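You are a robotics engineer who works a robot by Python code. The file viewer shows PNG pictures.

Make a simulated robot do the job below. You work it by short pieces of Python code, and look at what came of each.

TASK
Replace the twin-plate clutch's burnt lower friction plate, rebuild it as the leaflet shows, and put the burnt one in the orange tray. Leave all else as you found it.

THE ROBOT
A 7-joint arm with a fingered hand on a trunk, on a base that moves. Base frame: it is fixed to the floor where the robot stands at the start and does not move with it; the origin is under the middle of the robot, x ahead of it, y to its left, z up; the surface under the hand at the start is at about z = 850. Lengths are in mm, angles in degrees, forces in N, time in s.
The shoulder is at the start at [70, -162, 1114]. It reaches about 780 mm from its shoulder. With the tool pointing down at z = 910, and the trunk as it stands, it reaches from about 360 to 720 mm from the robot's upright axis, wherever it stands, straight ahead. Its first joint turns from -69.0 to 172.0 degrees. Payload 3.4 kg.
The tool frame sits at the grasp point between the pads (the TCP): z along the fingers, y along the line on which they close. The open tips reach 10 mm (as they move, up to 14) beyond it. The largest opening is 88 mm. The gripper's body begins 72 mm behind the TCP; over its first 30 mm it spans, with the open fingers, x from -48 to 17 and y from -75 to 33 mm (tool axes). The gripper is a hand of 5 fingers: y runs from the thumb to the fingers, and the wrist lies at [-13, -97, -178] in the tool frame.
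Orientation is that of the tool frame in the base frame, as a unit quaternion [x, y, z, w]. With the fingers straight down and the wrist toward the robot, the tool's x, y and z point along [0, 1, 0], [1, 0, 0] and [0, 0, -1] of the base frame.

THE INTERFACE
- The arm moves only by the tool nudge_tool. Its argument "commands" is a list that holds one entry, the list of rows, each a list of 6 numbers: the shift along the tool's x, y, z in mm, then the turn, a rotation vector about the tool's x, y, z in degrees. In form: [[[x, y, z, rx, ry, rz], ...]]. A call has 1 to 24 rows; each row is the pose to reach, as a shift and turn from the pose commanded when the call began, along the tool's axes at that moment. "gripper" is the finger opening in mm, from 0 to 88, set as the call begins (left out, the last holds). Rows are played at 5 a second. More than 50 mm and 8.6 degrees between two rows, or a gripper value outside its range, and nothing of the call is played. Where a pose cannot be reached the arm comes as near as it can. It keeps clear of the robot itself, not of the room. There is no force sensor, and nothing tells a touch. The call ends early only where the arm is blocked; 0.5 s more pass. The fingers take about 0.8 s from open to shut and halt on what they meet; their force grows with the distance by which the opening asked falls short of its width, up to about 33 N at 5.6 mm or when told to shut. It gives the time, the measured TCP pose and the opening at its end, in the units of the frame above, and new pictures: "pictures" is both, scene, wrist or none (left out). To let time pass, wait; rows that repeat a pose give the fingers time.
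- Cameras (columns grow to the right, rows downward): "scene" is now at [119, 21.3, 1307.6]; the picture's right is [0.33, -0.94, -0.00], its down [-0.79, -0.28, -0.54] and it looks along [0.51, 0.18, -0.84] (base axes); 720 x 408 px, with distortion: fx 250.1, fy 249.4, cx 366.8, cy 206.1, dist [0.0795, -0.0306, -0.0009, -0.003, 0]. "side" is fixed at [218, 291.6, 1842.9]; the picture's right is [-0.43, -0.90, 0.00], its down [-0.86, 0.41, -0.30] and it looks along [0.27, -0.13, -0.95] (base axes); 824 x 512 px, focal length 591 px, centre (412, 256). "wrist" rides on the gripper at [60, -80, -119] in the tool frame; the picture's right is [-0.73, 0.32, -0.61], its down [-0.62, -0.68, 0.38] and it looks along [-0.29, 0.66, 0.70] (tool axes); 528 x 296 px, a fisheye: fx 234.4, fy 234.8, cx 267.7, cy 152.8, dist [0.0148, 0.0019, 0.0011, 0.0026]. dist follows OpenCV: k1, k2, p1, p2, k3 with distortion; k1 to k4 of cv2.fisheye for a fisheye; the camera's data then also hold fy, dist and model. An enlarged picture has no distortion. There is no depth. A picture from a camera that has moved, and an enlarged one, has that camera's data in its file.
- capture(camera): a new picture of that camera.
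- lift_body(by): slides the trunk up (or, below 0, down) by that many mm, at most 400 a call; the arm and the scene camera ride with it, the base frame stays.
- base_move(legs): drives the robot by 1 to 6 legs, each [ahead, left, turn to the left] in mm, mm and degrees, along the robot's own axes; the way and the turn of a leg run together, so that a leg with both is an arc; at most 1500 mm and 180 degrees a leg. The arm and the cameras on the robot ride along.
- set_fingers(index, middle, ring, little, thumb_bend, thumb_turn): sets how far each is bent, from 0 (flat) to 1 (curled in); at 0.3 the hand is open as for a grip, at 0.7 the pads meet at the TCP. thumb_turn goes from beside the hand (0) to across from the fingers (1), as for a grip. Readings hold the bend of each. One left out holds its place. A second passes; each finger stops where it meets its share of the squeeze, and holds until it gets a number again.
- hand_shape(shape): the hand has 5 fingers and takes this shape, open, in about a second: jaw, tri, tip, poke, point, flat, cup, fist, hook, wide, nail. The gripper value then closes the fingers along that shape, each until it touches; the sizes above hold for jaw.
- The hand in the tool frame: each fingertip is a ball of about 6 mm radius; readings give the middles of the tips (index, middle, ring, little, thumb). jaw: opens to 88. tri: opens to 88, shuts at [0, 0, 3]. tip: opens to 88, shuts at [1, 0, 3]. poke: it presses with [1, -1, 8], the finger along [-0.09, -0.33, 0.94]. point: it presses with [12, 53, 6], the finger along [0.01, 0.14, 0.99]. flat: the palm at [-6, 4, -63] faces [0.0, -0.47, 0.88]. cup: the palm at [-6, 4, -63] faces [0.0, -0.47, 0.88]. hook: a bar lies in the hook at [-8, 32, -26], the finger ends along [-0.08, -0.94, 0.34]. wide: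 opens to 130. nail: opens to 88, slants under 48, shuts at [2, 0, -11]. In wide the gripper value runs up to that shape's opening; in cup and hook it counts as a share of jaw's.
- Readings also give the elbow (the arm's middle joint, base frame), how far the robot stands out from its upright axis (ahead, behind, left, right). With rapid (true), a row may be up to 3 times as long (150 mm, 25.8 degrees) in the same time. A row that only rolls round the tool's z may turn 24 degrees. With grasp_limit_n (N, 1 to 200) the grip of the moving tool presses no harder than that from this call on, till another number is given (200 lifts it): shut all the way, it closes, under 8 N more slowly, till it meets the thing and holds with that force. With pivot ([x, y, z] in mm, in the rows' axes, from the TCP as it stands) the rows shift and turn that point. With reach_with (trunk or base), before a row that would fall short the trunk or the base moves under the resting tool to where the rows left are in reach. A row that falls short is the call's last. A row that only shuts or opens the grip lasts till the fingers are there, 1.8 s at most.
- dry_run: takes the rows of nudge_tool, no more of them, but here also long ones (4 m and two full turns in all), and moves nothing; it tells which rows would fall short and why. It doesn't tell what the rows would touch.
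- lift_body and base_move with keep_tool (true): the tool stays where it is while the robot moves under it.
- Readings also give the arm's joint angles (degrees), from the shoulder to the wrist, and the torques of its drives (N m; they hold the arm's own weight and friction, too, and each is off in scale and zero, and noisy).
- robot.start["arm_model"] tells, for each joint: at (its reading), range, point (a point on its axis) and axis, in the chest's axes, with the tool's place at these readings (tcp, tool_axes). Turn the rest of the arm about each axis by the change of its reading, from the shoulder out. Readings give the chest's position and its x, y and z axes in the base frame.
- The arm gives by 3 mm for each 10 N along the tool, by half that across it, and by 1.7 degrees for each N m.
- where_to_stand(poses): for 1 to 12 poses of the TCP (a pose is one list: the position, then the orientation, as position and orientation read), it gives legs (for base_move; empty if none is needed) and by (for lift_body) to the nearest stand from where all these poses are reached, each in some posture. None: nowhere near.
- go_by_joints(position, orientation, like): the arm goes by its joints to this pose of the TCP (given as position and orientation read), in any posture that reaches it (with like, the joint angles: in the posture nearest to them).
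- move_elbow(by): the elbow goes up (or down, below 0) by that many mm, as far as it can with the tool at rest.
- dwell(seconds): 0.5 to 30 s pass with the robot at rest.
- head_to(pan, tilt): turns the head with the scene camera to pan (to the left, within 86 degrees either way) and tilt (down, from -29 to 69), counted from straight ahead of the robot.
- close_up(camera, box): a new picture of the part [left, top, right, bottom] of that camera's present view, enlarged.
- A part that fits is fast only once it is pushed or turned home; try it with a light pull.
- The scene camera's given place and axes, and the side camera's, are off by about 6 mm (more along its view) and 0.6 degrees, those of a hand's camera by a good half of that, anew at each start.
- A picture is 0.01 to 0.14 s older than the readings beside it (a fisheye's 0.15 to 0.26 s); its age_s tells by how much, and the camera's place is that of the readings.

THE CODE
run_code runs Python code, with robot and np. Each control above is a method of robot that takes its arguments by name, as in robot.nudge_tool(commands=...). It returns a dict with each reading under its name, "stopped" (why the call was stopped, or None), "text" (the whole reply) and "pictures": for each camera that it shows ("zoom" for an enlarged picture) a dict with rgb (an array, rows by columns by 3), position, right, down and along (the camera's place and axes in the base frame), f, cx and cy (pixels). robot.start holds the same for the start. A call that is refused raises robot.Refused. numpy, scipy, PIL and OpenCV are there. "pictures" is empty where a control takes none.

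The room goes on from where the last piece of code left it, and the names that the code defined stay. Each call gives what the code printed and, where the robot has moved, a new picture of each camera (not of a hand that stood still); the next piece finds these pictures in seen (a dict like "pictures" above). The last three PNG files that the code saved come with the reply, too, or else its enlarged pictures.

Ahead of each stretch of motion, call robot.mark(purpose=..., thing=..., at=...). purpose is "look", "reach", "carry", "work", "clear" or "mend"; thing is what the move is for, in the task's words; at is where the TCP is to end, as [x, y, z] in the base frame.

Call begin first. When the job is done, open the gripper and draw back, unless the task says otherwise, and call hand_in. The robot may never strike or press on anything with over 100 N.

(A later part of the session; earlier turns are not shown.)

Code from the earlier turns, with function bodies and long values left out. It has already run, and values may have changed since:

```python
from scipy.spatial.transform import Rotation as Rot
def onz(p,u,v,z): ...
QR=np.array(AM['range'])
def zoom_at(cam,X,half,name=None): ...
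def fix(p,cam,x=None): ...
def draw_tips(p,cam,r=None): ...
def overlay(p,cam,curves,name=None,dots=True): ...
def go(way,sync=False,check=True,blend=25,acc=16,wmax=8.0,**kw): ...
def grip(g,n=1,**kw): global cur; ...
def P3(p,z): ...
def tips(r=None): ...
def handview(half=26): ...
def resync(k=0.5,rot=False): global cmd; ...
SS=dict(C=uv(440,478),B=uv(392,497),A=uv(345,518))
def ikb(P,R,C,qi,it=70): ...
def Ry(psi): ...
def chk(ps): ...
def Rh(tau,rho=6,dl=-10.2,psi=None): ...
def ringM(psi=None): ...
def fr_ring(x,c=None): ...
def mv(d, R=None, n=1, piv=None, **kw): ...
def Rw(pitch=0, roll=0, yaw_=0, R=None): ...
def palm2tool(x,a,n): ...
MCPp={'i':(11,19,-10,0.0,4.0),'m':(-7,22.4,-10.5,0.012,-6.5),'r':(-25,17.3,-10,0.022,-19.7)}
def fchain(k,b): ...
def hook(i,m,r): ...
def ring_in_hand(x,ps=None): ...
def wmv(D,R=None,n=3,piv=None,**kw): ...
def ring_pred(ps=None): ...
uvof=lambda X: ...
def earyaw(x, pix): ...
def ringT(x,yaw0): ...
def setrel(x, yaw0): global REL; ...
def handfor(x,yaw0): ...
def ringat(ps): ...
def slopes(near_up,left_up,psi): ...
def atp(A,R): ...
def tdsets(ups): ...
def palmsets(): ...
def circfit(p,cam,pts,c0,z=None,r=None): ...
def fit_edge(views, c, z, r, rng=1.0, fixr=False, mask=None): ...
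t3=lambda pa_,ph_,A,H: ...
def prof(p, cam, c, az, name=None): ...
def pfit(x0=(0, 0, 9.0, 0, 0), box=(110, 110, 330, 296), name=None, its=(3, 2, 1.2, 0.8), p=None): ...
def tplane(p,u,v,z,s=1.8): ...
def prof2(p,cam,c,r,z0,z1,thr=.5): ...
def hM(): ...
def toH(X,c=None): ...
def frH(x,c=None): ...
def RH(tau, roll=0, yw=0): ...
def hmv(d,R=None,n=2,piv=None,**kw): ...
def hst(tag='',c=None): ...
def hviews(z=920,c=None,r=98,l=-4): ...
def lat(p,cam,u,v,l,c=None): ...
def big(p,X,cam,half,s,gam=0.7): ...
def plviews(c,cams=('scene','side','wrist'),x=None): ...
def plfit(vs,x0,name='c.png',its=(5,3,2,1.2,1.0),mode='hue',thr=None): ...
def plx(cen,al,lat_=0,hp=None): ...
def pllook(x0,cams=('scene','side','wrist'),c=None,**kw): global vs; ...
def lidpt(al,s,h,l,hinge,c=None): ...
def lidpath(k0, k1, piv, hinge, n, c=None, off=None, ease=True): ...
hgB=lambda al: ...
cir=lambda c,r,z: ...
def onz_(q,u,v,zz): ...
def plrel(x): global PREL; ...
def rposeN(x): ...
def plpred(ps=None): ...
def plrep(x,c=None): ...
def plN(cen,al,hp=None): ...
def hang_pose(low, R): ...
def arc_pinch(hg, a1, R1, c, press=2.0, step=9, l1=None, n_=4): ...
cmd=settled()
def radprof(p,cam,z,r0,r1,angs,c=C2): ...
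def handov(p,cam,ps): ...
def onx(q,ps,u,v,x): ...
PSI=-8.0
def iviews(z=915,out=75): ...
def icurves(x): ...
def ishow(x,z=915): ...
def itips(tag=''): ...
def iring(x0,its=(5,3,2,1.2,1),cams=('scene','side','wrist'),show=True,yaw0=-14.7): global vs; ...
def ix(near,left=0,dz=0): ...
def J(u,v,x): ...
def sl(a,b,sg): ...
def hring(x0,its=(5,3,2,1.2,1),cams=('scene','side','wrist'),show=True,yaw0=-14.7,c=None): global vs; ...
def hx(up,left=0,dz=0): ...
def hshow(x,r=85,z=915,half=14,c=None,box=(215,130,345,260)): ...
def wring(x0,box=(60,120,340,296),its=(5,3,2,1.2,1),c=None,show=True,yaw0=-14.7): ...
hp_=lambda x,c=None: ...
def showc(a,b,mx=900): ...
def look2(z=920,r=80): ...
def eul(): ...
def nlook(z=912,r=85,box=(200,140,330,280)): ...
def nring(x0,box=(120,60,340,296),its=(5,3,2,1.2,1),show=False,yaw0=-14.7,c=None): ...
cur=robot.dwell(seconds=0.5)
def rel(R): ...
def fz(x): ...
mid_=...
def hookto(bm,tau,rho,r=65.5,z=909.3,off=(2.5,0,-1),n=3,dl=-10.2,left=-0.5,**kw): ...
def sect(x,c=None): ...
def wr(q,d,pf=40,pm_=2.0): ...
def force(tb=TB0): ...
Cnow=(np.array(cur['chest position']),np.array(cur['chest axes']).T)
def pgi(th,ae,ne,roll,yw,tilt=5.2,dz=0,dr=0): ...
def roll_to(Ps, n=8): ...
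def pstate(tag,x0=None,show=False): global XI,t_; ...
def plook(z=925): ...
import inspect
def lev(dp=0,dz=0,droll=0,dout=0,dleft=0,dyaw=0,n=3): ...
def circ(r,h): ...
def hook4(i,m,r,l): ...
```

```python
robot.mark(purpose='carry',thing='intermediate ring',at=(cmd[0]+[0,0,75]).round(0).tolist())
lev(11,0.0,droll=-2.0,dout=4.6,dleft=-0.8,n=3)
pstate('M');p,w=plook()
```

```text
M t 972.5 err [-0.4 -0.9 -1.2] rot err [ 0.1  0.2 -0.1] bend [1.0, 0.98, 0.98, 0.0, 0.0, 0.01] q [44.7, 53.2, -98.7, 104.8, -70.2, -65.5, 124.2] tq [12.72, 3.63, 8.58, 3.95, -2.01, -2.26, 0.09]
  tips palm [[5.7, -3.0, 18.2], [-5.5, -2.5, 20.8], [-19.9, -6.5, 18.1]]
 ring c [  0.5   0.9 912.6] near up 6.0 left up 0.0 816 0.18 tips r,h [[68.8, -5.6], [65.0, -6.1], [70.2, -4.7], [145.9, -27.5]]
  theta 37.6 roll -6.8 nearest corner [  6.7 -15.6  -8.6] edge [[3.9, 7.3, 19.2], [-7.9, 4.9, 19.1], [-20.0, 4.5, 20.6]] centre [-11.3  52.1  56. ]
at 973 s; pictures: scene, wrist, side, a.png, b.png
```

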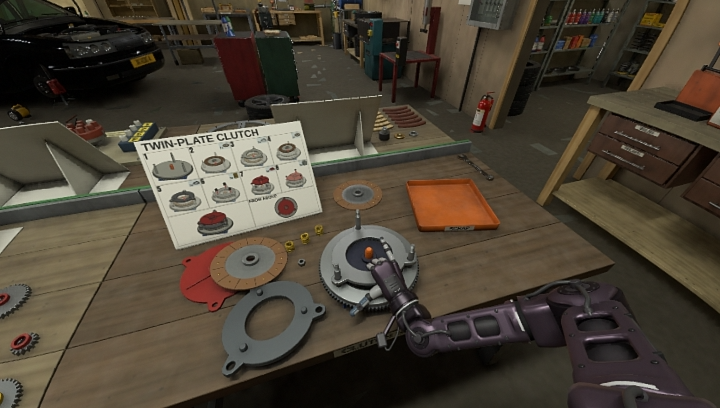

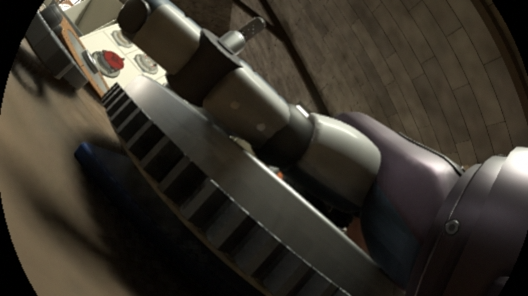

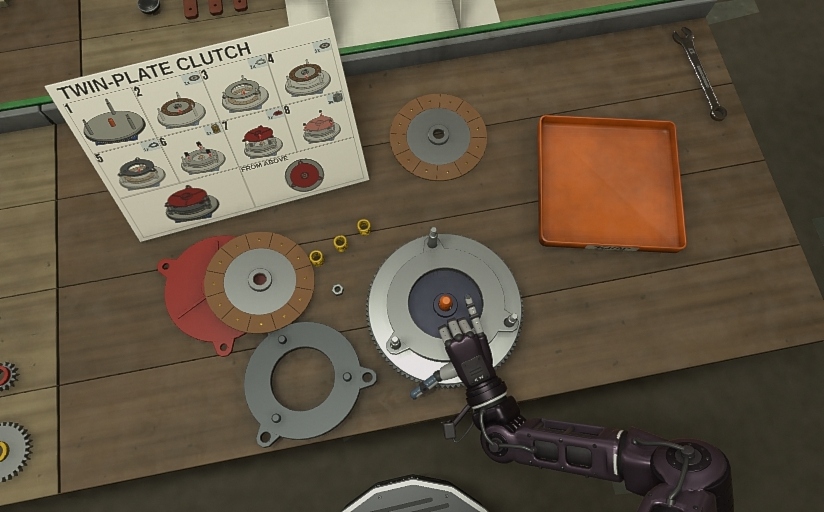

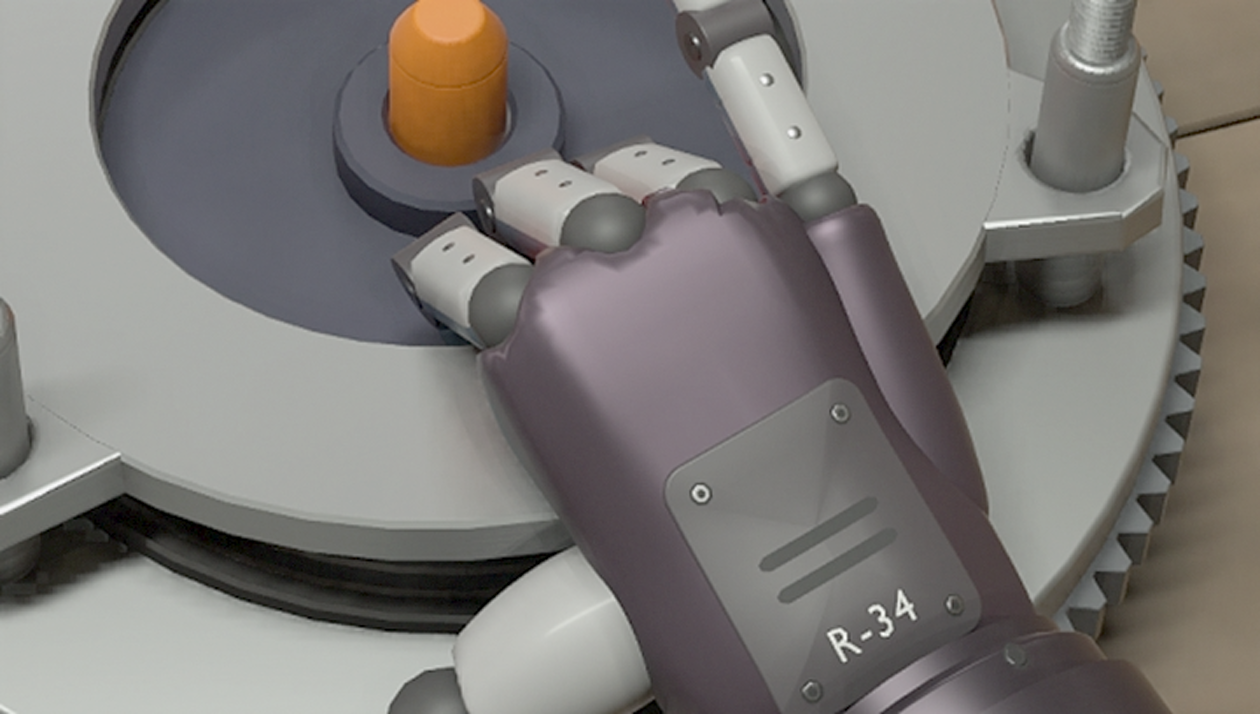

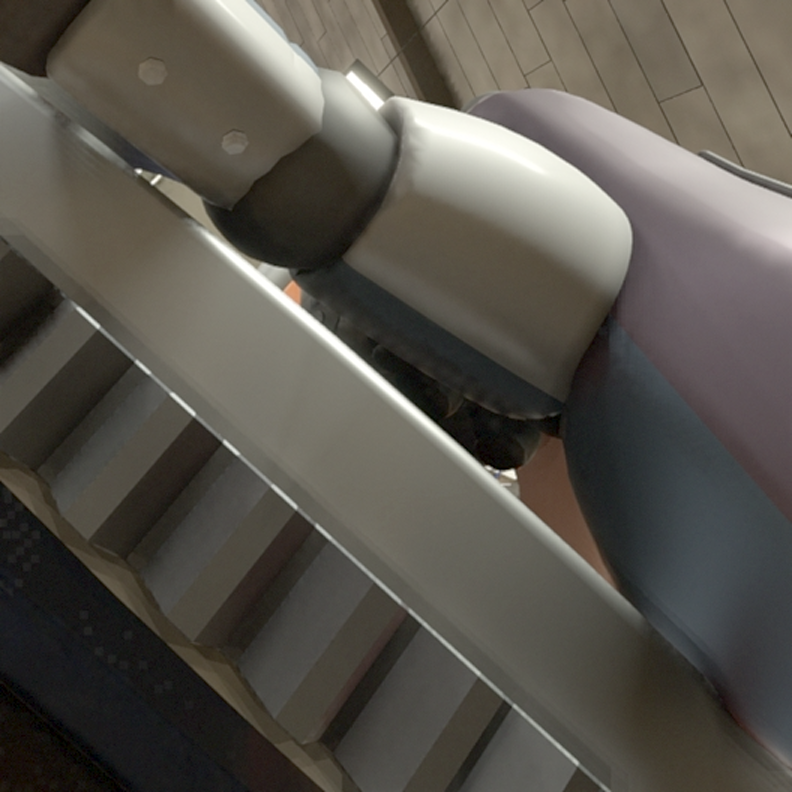

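```python
import linecache
print(mid_.x,mid_.y.round(1).tolist());print(MCPp)
for b in(.66,.7,.745,.8,.86,.92,.98):
    c=fchain('m',b);d=c[3]-c[2];print(b,palm2tool(*c[3]).round(1),[palm2tool(*fchain(k,b)[3]).round(1).tolist() for k in 'ir'],'dist dir',round(np.degrees(np.arctan2(d[2],d[1]))%360))
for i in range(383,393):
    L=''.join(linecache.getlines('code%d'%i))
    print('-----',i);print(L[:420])
print(Rot.from_matrix(Ry(PSI).T@cmd[1]).as_euler('XYZ',degrees=True).round(1))
qn=np.array(cur['joint angles'],float)
for tau,rho,dl in((0,8,-10),(25,8,-10),(47,8,-10),(47,8,-16),(55,8,-10)):
    R=Rh(tau,rho,dl);P=fr_ring([69,0,913])-R@np.array([-8,7,2.])
    q,e,m,j=ikb(P,R,Cnow,qn);qn=q;print(tau,q.round(0),round(e,1),round(m),j+1,chk([(P,R)]))
print(QR.T)
```

```text
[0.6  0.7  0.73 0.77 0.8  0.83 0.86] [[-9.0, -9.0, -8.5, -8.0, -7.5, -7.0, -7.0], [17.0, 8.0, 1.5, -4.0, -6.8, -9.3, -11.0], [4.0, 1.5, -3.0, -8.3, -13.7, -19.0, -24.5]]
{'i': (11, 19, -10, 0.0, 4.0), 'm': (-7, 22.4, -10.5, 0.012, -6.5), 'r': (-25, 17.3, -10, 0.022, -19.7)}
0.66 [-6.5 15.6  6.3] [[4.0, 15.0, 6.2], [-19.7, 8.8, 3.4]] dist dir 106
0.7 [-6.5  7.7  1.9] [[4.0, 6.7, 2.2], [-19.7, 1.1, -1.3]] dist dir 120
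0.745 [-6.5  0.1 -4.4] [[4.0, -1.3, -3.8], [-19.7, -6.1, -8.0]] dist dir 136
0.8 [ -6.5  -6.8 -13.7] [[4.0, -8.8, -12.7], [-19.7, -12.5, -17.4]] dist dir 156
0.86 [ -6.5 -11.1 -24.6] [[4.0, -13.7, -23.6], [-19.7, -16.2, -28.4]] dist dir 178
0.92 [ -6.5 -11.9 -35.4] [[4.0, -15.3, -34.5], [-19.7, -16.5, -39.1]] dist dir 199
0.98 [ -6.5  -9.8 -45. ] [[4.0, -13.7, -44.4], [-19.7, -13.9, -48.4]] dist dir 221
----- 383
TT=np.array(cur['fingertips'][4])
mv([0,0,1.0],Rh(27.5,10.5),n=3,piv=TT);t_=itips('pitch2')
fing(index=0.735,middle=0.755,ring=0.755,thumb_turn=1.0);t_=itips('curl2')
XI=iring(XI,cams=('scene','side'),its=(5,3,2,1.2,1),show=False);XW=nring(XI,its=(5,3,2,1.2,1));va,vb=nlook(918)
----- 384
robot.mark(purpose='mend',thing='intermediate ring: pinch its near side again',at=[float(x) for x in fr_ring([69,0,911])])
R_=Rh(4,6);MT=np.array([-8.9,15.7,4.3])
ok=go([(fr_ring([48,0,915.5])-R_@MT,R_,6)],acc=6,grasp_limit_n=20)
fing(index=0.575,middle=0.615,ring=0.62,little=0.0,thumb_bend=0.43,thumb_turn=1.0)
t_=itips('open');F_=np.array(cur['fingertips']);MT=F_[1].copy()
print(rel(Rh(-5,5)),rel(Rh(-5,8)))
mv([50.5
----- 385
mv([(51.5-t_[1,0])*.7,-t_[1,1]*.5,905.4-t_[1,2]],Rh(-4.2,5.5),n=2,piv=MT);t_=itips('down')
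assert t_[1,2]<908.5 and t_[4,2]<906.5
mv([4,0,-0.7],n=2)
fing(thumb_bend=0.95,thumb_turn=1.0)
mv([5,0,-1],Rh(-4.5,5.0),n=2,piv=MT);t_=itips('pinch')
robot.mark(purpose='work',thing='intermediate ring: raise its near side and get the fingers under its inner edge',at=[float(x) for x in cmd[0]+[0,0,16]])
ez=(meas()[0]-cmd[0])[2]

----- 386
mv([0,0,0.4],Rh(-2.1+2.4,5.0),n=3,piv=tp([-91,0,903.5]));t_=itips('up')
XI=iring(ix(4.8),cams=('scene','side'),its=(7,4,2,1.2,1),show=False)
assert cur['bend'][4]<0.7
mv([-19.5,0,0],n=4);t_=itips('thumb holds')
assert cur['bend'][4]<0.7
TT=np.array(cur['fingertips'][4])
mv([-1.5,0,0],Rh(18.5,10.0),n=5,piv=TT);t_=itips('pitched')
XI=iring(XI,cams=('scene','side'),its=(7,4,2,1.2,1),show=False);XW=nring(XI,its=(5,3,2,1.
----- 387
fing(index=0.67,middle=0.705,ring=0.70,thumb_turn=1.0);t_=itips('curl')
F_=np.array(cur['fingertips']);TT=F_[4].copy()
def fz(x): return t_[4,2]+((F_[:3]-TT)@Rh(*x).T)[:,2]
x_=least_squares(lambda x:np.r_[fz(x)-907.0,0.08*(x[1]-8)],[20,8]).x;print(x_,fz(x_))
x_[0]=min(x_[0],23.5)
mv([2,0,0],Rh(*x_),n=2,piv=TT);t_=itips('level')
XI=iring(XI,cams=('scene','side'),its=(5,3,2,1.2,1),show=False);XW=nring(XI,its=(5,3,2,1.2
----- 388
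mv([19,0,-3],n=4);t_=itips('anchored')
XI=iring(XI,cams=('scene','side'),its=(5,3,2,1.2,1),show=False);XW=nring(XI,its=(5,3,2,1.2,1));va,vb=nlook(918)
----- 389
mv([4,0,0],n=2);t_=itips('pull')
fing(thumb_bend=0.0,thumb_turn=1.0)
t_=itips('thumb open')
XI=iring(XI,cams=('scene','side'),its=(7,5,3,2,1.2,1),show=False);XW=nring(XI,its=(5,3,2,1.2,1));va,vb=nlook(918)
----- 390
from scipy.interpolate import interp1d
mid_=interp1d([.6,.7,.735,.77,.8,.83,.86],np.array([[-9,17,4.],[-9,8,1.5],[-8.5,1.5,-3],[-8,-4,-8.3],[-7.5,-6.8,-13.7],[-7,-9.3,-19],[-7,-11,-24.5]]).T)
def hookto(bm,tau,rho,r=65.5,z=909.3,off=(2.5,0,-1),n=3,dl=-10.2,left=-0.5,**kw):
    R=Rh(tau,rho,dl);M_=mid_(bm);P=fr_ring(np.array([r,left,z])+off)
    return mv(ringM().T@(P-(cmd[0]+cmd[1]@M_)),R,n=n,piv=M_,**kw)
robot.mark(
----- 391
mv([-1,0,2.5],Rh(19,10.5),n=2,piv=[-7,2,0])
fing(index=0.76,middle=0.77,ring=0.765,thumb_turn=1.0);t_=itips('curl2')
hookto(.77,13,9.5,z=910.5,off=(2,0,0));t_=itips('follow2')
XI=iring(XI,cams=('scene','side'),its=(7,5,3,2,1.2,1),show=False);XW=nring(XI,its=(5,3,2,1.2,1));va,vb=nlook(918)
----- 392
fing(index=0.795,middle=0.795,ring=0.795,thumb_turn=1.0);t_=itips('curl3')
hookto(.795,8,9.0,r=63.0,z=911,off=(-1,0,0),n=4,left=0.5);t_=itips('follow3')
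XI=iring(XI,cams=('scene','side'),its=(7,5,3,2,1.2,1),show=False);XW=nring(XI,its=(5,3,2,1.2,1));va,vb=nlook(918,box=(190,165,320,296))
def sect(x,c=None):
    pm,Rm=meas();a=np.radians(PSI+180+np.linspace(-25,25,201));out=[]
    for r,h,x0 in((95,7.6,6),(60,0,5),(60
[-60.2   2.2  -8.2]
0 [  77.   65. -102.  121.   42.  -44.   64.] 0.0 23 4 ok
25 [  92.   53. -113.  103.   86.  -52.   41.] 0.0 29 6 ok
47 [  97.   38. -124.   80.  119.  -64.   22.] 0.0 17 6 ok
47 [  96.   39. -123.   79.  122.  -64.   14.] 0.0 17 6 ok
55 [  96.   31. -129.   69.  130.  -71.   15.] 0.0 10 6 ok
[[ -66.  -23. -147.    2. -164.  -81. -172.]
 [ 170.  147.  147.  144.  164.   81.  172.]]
at 973 s; pictures: scene, wrist, side
```

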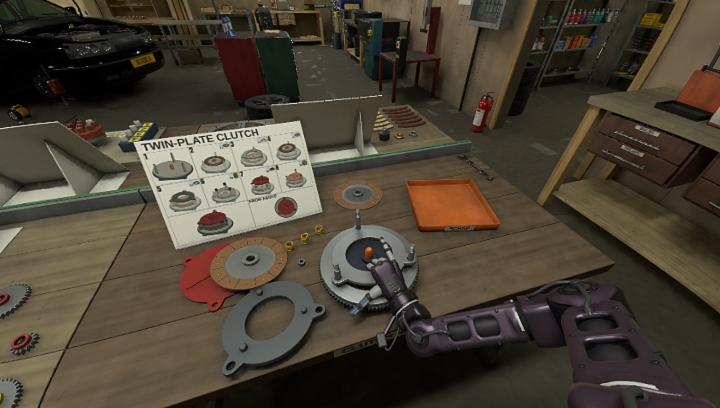

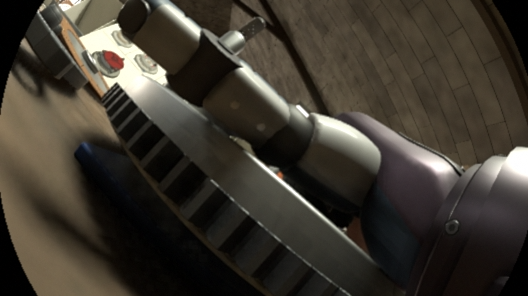

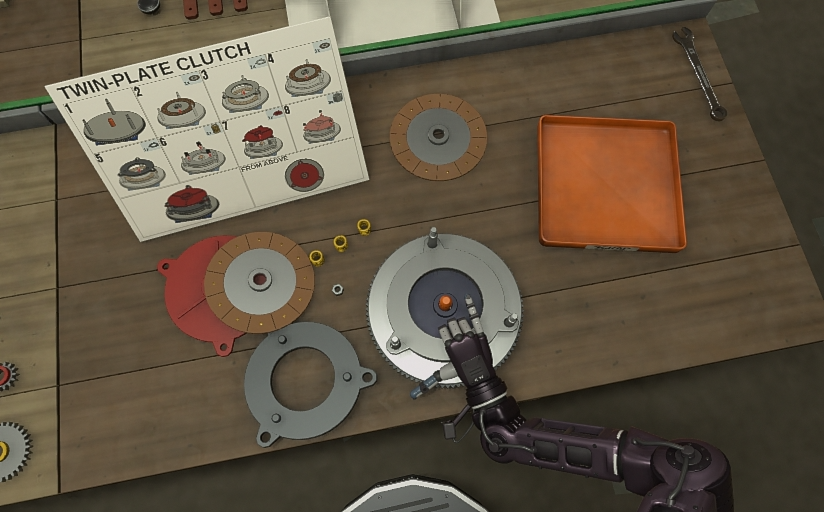

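```python
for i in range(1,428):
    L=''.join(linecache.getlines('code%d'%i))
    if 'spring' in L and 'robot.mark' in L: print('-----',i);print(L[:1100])
for nm,p_ in(('A',(587,210)),('B',(578,258))):
    for ps in(0,-10,-20):
        P=np.array([*p_,872.]);R=Ry(ps);q,e,m,j=ikb(P,R,Cnow,np.array([77,65,-102,90,42,-44,64.]));print(nm,ps,q.round(0),round(e,1),round(m),j+1,chk([(P,R)]))
```

```text
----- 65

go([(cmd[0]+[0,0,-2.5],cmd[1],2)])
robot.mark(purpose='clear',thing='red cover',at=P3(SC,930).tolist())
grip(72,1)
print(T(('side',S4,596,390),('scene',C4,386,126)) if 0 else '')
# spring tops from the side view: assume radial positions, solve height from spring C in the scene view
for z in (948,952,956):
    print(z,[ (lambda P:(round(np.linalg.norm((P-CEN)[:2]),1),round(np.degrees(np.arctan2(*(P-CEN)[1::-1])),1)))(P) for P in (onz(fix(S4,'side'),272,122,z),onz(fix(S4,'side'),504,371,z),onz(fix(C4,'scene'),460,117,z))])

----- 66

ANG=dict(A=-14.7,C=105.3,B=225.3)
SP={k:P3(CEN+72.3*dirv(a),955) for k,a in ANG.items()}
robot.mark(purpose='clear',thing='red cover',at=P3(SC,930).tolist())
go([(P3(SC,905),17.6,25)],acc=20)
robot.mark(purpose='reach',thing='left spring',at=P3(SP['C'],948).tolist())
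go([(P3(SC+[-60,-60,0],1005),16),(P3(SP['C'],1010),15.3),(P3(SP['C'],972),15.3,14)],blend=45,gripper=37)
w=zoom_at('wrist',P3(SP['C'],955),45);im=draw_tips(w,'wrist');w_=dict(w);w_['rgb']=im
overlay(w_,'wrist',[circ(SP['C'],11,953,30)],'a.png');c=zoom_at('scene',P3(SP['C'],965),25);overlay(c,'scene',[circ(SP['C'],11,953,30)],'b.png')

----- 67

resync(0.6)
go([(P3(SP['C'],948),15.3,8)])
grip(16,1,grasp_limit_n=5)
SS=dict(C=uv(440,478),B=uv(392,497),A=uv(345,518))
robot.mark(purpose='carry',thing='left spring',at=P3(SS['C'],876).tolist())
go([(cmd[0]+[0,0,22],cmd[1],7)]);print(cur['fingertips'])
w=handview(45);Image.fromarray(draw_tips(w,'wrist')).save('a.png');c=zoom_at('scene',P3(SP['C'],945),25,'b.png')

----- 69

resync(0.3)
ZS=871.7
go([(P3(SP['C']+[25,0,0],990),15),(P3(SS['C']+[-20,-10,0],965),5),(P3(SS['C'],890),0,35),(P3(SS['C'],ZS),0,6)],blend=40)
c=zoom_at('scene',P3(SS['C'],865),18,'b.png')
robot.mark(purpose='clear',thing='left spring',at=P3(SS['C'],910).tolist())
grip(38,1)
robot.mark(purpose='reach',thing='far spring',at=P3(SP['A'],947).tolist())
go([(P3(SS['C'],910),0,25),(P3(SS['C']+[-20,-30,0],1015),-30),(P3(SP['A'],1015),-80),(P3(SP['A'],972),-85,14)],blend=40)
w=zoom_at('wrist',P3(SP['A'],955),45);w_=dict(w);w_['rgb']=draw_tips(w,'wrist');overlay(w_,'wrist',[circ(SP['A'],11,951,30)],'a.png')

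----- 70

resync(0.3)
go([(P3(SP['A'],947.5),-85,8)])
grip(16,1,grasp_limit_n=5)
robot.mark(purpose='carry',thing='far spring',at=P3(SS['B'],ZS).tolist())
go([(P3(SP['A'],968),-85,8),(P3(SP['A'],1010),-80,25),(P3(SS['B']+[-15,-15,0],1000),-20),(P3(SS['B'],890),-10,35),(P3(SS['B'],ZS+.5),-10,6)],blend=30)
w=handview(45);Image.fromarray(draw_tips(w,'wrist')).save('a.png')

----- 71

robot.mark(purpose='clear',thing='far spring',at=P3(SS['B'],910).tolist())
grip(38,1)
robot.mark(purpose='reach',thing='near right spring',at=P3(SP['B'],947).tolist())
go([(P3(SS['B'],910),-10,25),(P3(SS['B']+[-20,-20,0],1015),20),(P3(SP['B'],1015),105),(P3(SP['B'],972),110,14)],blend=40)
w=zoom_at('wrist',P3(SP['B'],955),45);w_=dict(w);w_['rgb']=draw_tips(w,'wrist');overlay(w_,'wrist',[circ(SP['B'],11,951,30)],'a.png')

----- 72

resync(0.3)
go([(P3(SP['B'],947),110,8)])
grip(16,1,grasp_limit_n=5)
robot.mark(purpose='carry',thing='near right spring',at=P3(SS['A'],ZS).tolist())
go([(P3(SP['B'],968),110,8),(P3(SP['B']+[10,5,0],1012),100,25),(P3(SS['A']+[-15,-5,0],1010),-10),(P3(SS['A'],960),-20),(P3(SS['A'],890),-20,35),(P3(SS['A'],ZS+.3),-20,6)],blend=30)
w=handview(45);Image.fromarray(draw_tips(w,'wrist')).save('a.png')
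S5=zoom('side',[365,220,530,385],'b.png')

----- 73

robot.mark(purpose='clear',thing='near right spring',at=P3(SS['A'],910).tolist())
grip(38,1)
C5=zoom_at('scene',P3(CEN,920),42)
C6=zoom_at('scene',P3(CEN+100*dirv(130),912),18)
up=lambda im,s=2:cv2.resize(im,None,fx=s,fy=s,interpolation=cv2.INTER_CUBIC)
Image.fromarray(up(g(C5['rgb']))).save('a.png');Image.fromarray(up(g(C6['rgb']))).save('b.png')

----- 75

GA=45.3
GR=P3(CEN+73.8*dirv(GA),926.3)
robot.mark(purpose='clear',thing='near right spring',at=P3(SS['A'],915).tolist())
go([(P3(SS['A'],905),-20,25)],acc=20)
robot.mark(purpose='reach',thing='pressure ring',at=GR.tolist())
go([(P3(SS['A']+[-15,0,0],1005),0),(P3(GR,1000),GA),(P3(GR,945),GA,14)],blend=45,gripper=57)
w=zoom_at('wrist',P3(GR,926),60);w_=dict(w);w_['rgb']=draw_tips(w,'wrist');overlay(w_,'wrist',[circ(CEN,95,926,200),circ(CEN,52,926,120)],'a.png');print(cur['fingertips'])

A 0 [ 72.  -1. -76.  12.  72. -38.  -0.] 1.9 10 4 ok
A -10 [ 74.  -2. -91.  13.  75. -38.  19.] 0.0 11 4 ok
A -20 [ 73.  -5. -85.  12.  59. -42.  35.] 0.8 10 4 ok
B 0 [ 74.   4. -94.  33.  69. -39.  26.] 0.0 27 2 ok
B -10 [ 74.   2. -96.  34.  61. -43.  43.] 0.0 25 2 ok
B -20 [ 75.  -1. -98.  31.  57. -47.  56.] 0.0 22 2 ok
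at 973 s; pictures: scene, wrist, side
```

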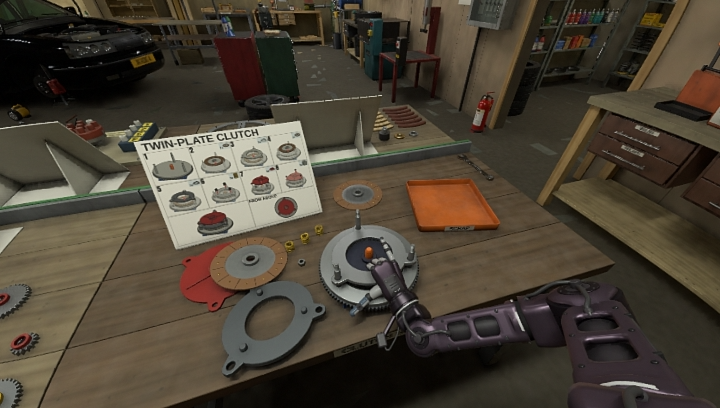

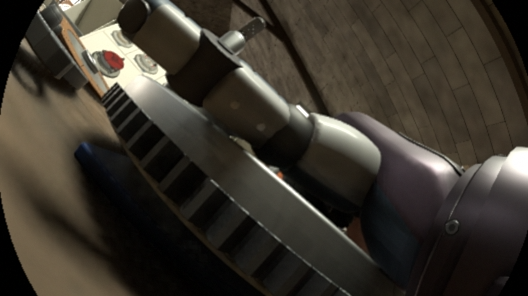

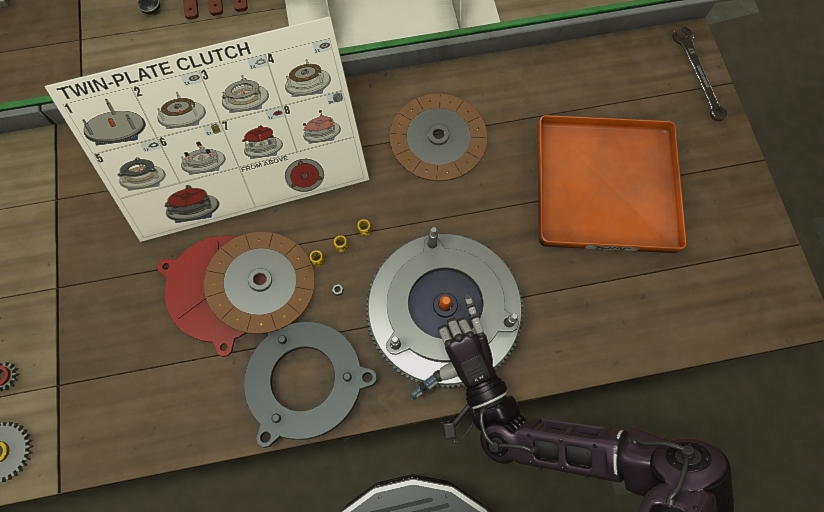

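```python
robot.mark(purpose='clear',thing='intermediate ring: let it down onto its seat',at=(cmd[0]+[25,-3,60]).round(0).tolist())
lev(-6,1.0,droll=3.5,dout=0,n=2)
hook(.925,.915,.905);t_=itips('open')
mv([-4,0,0.5],n=2);t_=itips('in')
XI=iring(ix(4.0),cams=('scene','side'),its=(7,5,3,2,1.2,1),show=False);p,w=plook()
```

```text
974.8 bend [0.91, 0.92, 0.91, 0.0, 0.0, 0.05] tips [[2.0, -13.3, -33.8], [-5.8, -12.4, -35.3], [-19.0, -12.5, -37.8], [90.2, -38.8, -75.3]] None
open t 974.8 tau/rho/dl [-54.4   4.5  -5.1] err [-1.6 -0.3  2.7] bend [0.91, 0.92, 0.91, 0.0, 0.0, 0.05] tq [6.11, 4.76, 3.08, 1.85, -0.21, -0.31, -0.14]
   tips [[59.1, 8.5, 906.3], [58.9, 0.7, 908.1], [59.4, -12.6, 909.8], [117.5, 90.6, 907.3]] tool [[2.0, -13.3, -33.8], [-5.8, -12.4, -35.3], [-19.0, -12.5, -37.8], [90.2, -38.8, -75.3]]
in t 975.8 tau/rho/dl [-54.4   4.3  -5.2] err [0.4 2.  1.2] bend [0.95, 0.91, 0.87, 0.0, 0.0, 0.05] tq [9.42, 4.5, 6.24, 1.15, -0.65, -1.12, -0.04]
   tips [[65.0, 10.2, 906.2], [55.3, 2.2, 907.2], [51.0, -11.7, 909.6], [115.3, 93.2, 906.0]] tool [[2.1, -17.2, -40.8], [-6.9, -11.5, -34.1], [-21.3, -8.3, -33.1], [90.2, -38.8, -75.3]]
 ring c [  0.1   0.5 908.5] near up 3.7 left up 0.6 806 0.17 tips r,h [[65.3, -6.7], [55.0, -5.0], [52.3, -2.1], [147.4, -11.1]]
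at 976 s; pictures: scene, wrist, side, a.png, b.png
```

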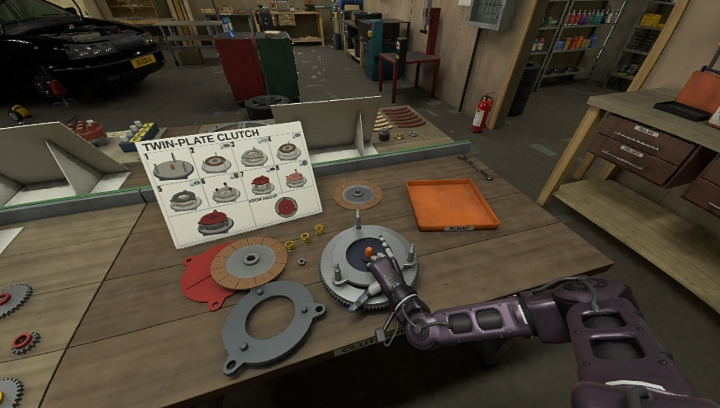

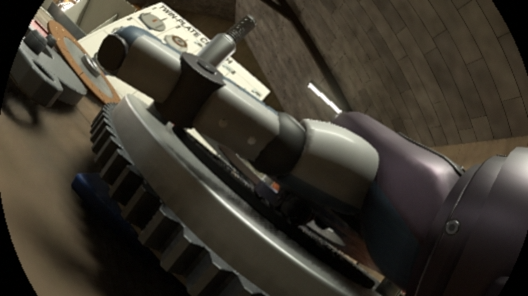

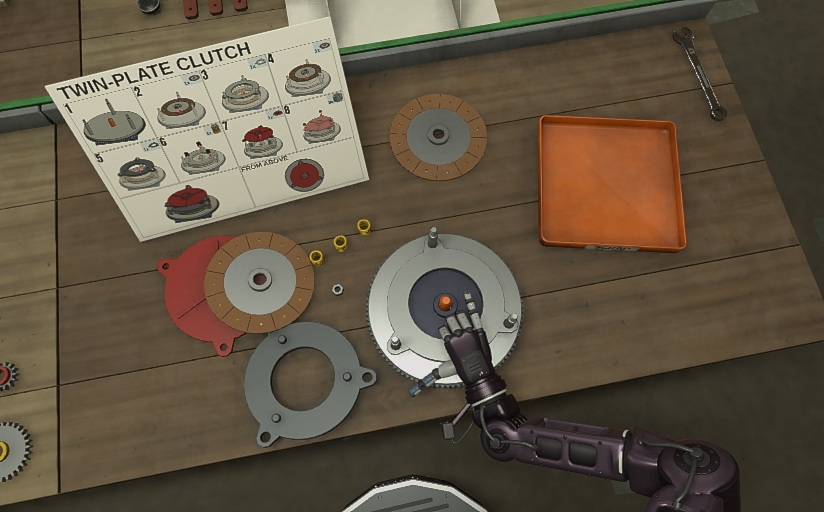

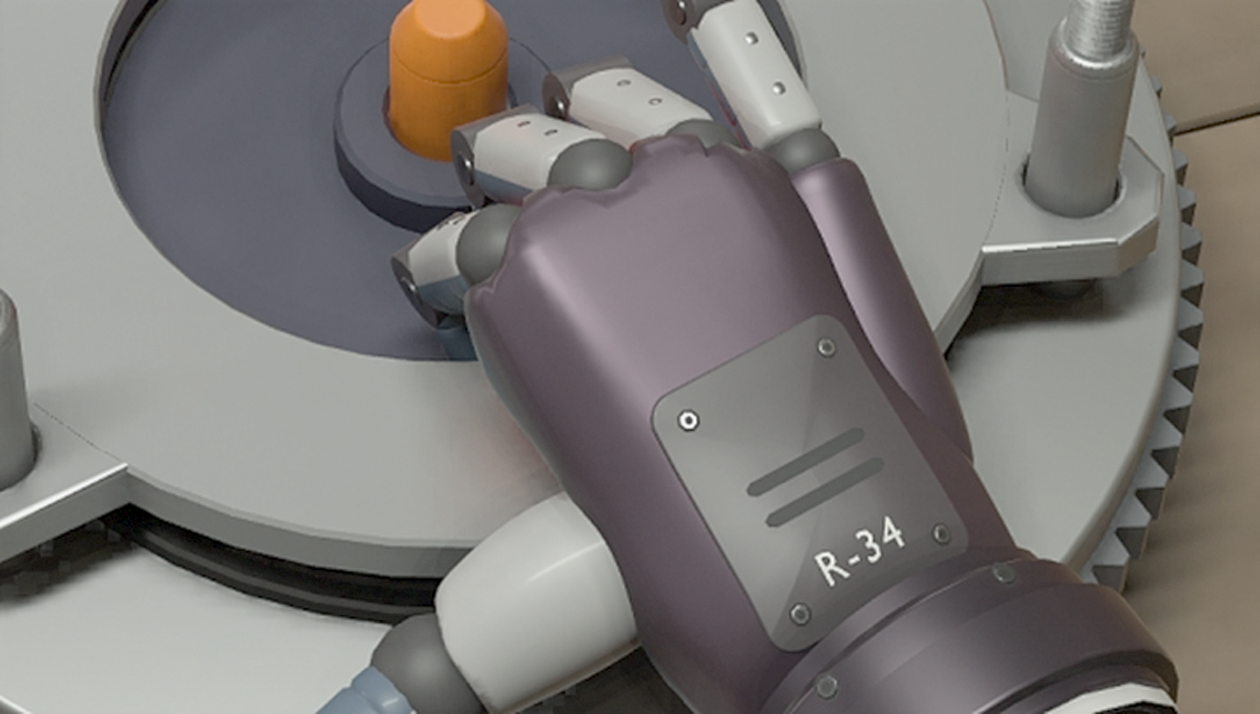

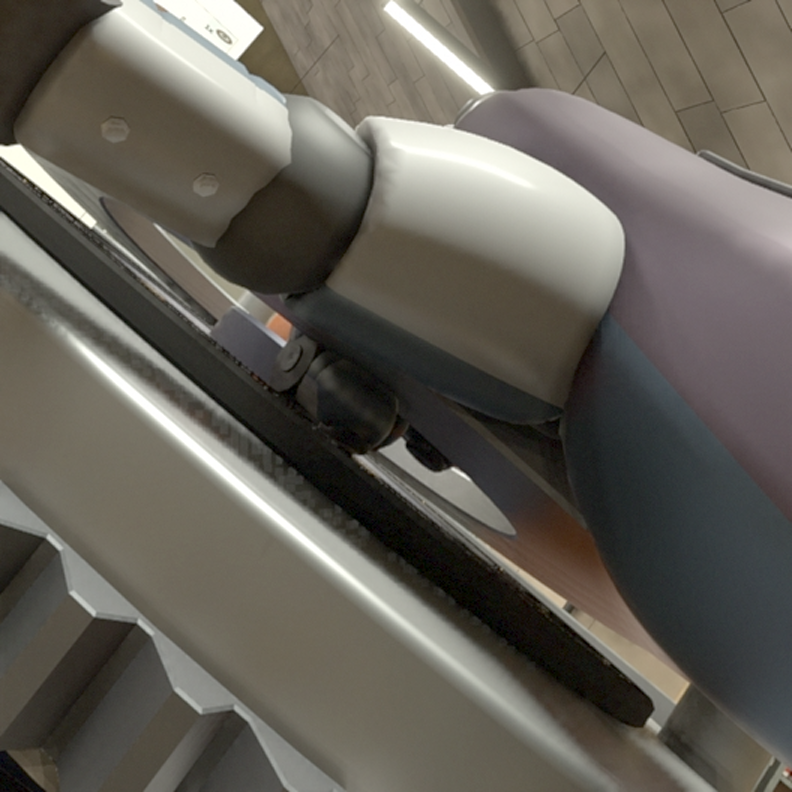

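```python
mv([-3,0,2.0],n=1)
hook(.86,.885,.87);t_=itips('open')
mv([-4,0,1.5],n=2);t_=itips('in')
XI=iring(ix(1.0),cams=('scene','side'),its=(9,6,3,2,1.2,1),show=False);p,w=plook()
```

```text
977.9 bend [0.86, 0.88, 0.87, 0.0, 0.05, 0.0] tips [[3.6, -15.3, -23.9], [-7.5, -11.9, -29.3], [-17.5, -13.7, -31.5], [90.1, -37.6, -75.0]] None
open t 977.9 tau/rho/dl [-54.3   4.2  -5.1] err [ 1.9 -0.2  7.2] bend [0.86, 0.88, 0.87, 0.0, 0.05, 0.0] tq [4.14, 2.58, 1.27, 0.65, 0.66, 0.5, -0.18]
   tips [[48.9, 10.9, 906.0], [50.0, -0.3, 912.2], [51.7, -10.5, 912.3], [112.7, 91.0, 915.0]] tool [[3.6, -15.3, -23.9], [-7.5, -11.9, -29.3], [-17.5, -13.7, -31.5], [90.1, -37.6, -75.0]]
in t 978.9 tau/rho/dl [-54.3   4.3  -5.2] err [2.9 0.2 6.8] bend [0.86, 0.88, 0.87, 0.0, 0.05, 0.0] tq [3.59, 2.65, 0.79, 1.15, 0.7, 1.08, -0.11]
   tips [[46.5, 12.5, 906.6], [47.0, 0.1, 913.2], [48.7, -10.1, 913.3], [109.3, 92.0, 917.0]] tool [[4.9, -15.9, -24.1], [-7.5, -11.9, -29.3], [-17.5, -13.7, -31.5], [90.7, -36.4, -75.1]]
 ring c [  0.6   0.4 902. ] near up 0.2 left up -0.1 772 0.16 tips r,h [[47.4, 4.4], [46.4, 11.1], [49.2, 11.1], [142.2, 14.8]]
at 979 s; pictures: scene, wrist, side, a.png, b.png
```

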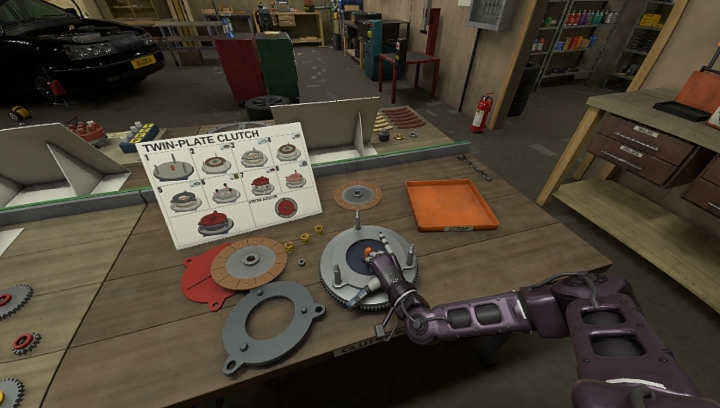

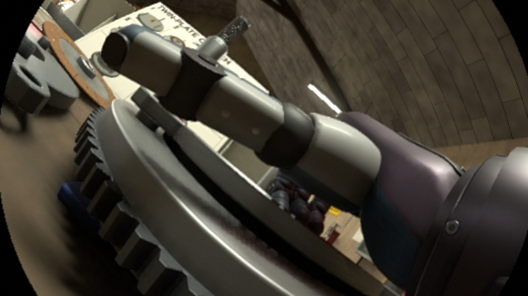

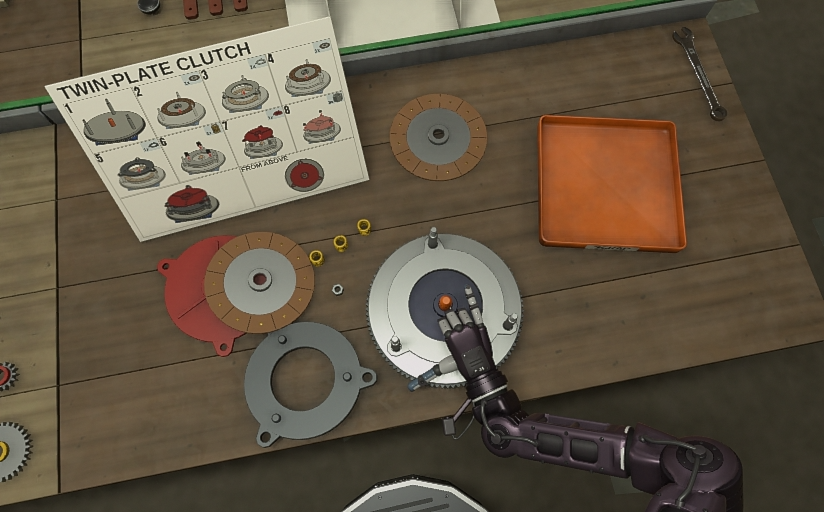

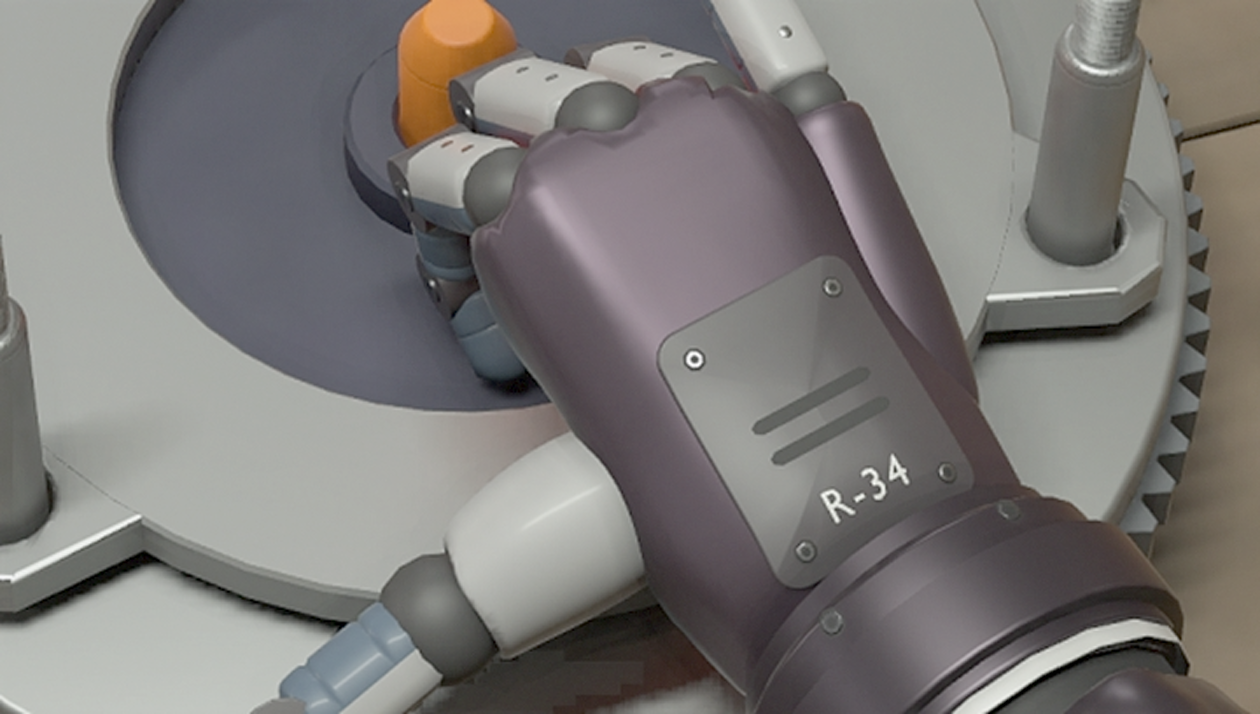

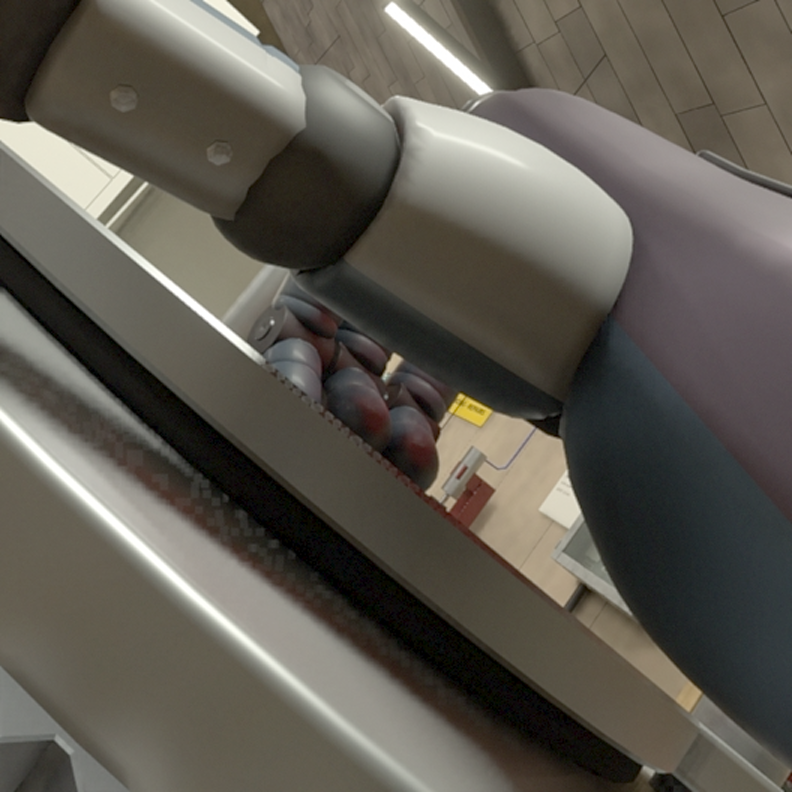

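```python
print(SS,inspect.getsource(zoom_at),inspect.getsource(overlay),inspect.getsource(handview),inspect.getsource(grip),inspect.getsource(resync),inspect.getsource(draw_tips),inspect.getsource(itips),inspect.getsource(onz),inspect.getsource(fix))
def circ3(c,r,z,n=40): 
    a=np.linspace(0,2*np.pi,n);return np.stack([c[0]+r*np.cos(a),c[1]+r*np.sin(a),np.full(n,z)],1)
SB=np.array(SS['B'][:2],float)
a_=zoom_at('side',P3(SB,865),28);overlay(a_,'side',[circ3(SB,11,877.5),circ3(SB,11,850.5)],'a.png')
b_=zoom_at('scene',P3(SB,865),16);overlay(b_,'scene',[circ3(SB,11,877.5),circ3(SB,11,850.5)],'b.png')
```

```text
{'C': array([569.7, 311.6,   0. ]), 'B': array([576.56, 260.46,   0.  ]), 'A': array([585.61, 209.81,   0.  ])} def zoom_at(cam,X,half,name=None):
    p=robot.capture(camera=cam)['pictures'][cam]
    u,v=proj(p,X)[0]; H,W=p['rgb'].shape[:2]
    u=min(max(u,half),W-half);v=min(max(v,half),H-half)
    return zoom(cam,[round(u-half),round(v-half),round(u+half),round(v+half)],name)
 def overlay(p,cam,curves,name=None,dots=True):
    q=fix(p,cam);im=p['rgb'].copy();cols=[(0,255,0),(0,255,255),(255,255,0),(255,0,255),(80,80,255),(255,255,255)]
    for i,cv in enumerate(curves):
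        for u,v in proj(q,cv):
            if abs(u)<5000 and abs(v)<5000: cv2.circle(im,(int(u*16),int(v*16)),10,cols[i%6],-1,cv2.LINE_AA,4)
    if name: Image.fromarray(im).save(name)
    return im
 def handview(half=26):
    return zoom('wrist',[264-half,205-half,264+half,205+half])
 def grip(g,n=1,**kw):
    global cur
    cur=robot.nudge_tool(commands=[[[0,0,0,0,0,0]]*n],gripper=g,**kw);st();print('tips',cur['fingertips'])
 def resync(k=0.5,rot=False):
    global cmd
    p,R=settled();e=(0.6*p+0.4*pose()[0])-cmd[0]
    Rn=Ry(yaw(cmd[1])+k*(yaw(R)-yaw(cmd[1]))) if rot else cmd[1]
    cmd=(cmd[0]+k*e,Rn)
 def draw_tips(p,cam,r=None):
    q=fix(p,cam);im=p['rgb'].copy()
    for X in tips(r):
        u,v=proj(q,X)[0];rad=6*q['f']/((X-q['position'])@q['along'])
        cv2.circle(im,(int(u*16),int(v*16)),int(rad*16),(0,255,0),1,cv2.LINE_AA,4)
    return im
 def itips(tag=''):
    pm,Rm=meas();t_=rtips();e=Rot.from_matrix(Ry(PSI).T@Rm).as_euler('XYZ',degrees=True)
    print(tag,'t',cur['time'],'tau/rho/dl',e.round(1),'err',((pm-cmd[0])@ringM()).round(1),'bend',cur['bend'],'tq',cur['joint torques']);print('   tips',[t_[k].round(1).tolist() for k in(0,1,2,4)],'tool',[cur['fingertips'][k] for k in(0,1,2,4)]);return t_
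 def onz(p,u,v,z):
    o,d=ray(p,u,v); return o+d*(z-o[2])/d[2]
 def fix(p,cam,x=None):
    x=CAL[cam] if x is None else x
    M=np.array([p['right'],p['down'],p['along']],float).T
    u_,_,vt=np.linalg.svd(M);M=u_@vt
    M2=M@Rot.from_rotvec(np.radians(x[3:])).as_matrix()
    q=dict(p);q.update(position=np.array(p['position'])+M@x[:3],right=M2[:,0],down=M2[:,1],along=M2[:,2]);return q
at 979 s; pictures: a.png, b.png
```

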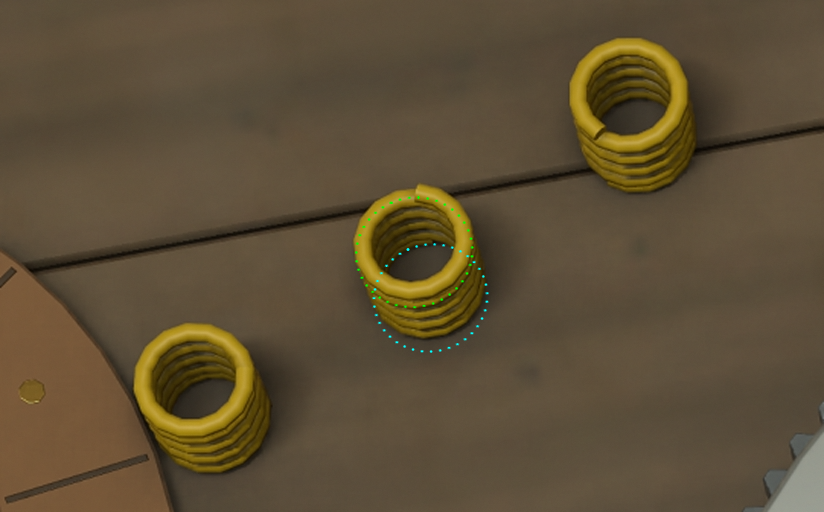

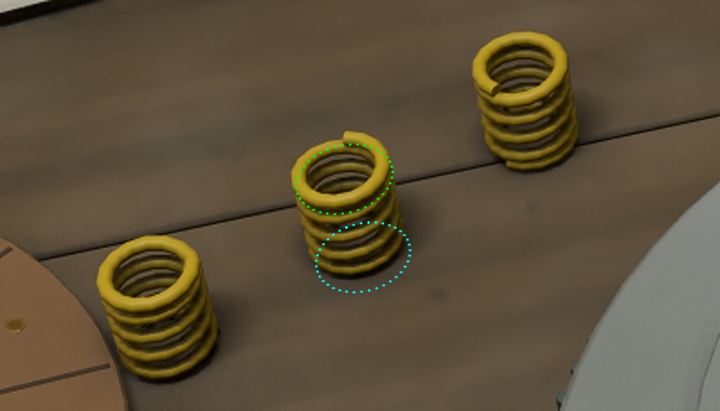

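```python
SB=np.array([579.0,259.6])
cmd=(cmd[0],cmd[1])
Pu=cmd[0]+ringM()@[3,0,45]
robot.mark(purpose='reach',thing='middle spring, as a spacer for the intermediate ring',at=[579,260,872])
ok=go([(Pu,Rw(pitch=4),20,15),(np.array([400,185,1015.]),Rh(-25,2,-3),40)])
cur=robot.hand_shape(shape='tri')
ok=go([(P3(SB+[-50,-25],1010),Ry(-10),45),(P3(SB,940),-10,40),(P3(SB,898),-10,16)],blend=40,gripper=38)
w=zoom_at('wrist',P3(SB,875),45);w_=dict(w);w_['rgb']=draw_tips(w,'wrist');overlay(w_,'wrist',[circ3(SB,11,876)],'a.png')
b_=zoom_at('scene',P3(SB,880),20);b2=dict(b_);b2['rgb']=draw_tips(b_,'scene');overlay(b2,'scene',[circ3(SB,11,876)],'b.png');print(tips().round(1))
```

```text
t 981.0 tcp [ 400.05  186.86 1017.35] yaw -4.4 tilt [24.18 -1.44] err [0.05 1.86 2.35] (end [-0.4  2.2  2.7] ) gap 88.2 q [80.7, 55.5, -95.6, 126.3, 15.5, -62.4, 83.8] tq [10.07, 0.61, 5.66, 0.78, -0.43, 0.1, 0.0]
t 984.5 tcp [579.65 262.   898.1 ] yaw -9.8 tilt [-0.06 -0.15] err [0.65 2.4  0.1 ] (end [-0.3  3.8  0. ] ) gap 38.2 q [76.5, 4.6, -93.7, 40.3, 58.3, -47.7, 45.9] tq [15.71, -0.94, 3.65, 0.21, -0.21, 0.36, 0.02]
[[605.1 264.8 895.3]
 [602.5 250.8 895.5]
 [569.4 242.9 945.3]
 [567.7 232.7 950.3]
 [554.1 266.4 895.8]]
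at 985 s; pictures: scene, wrist, side, a.png, b.png
```

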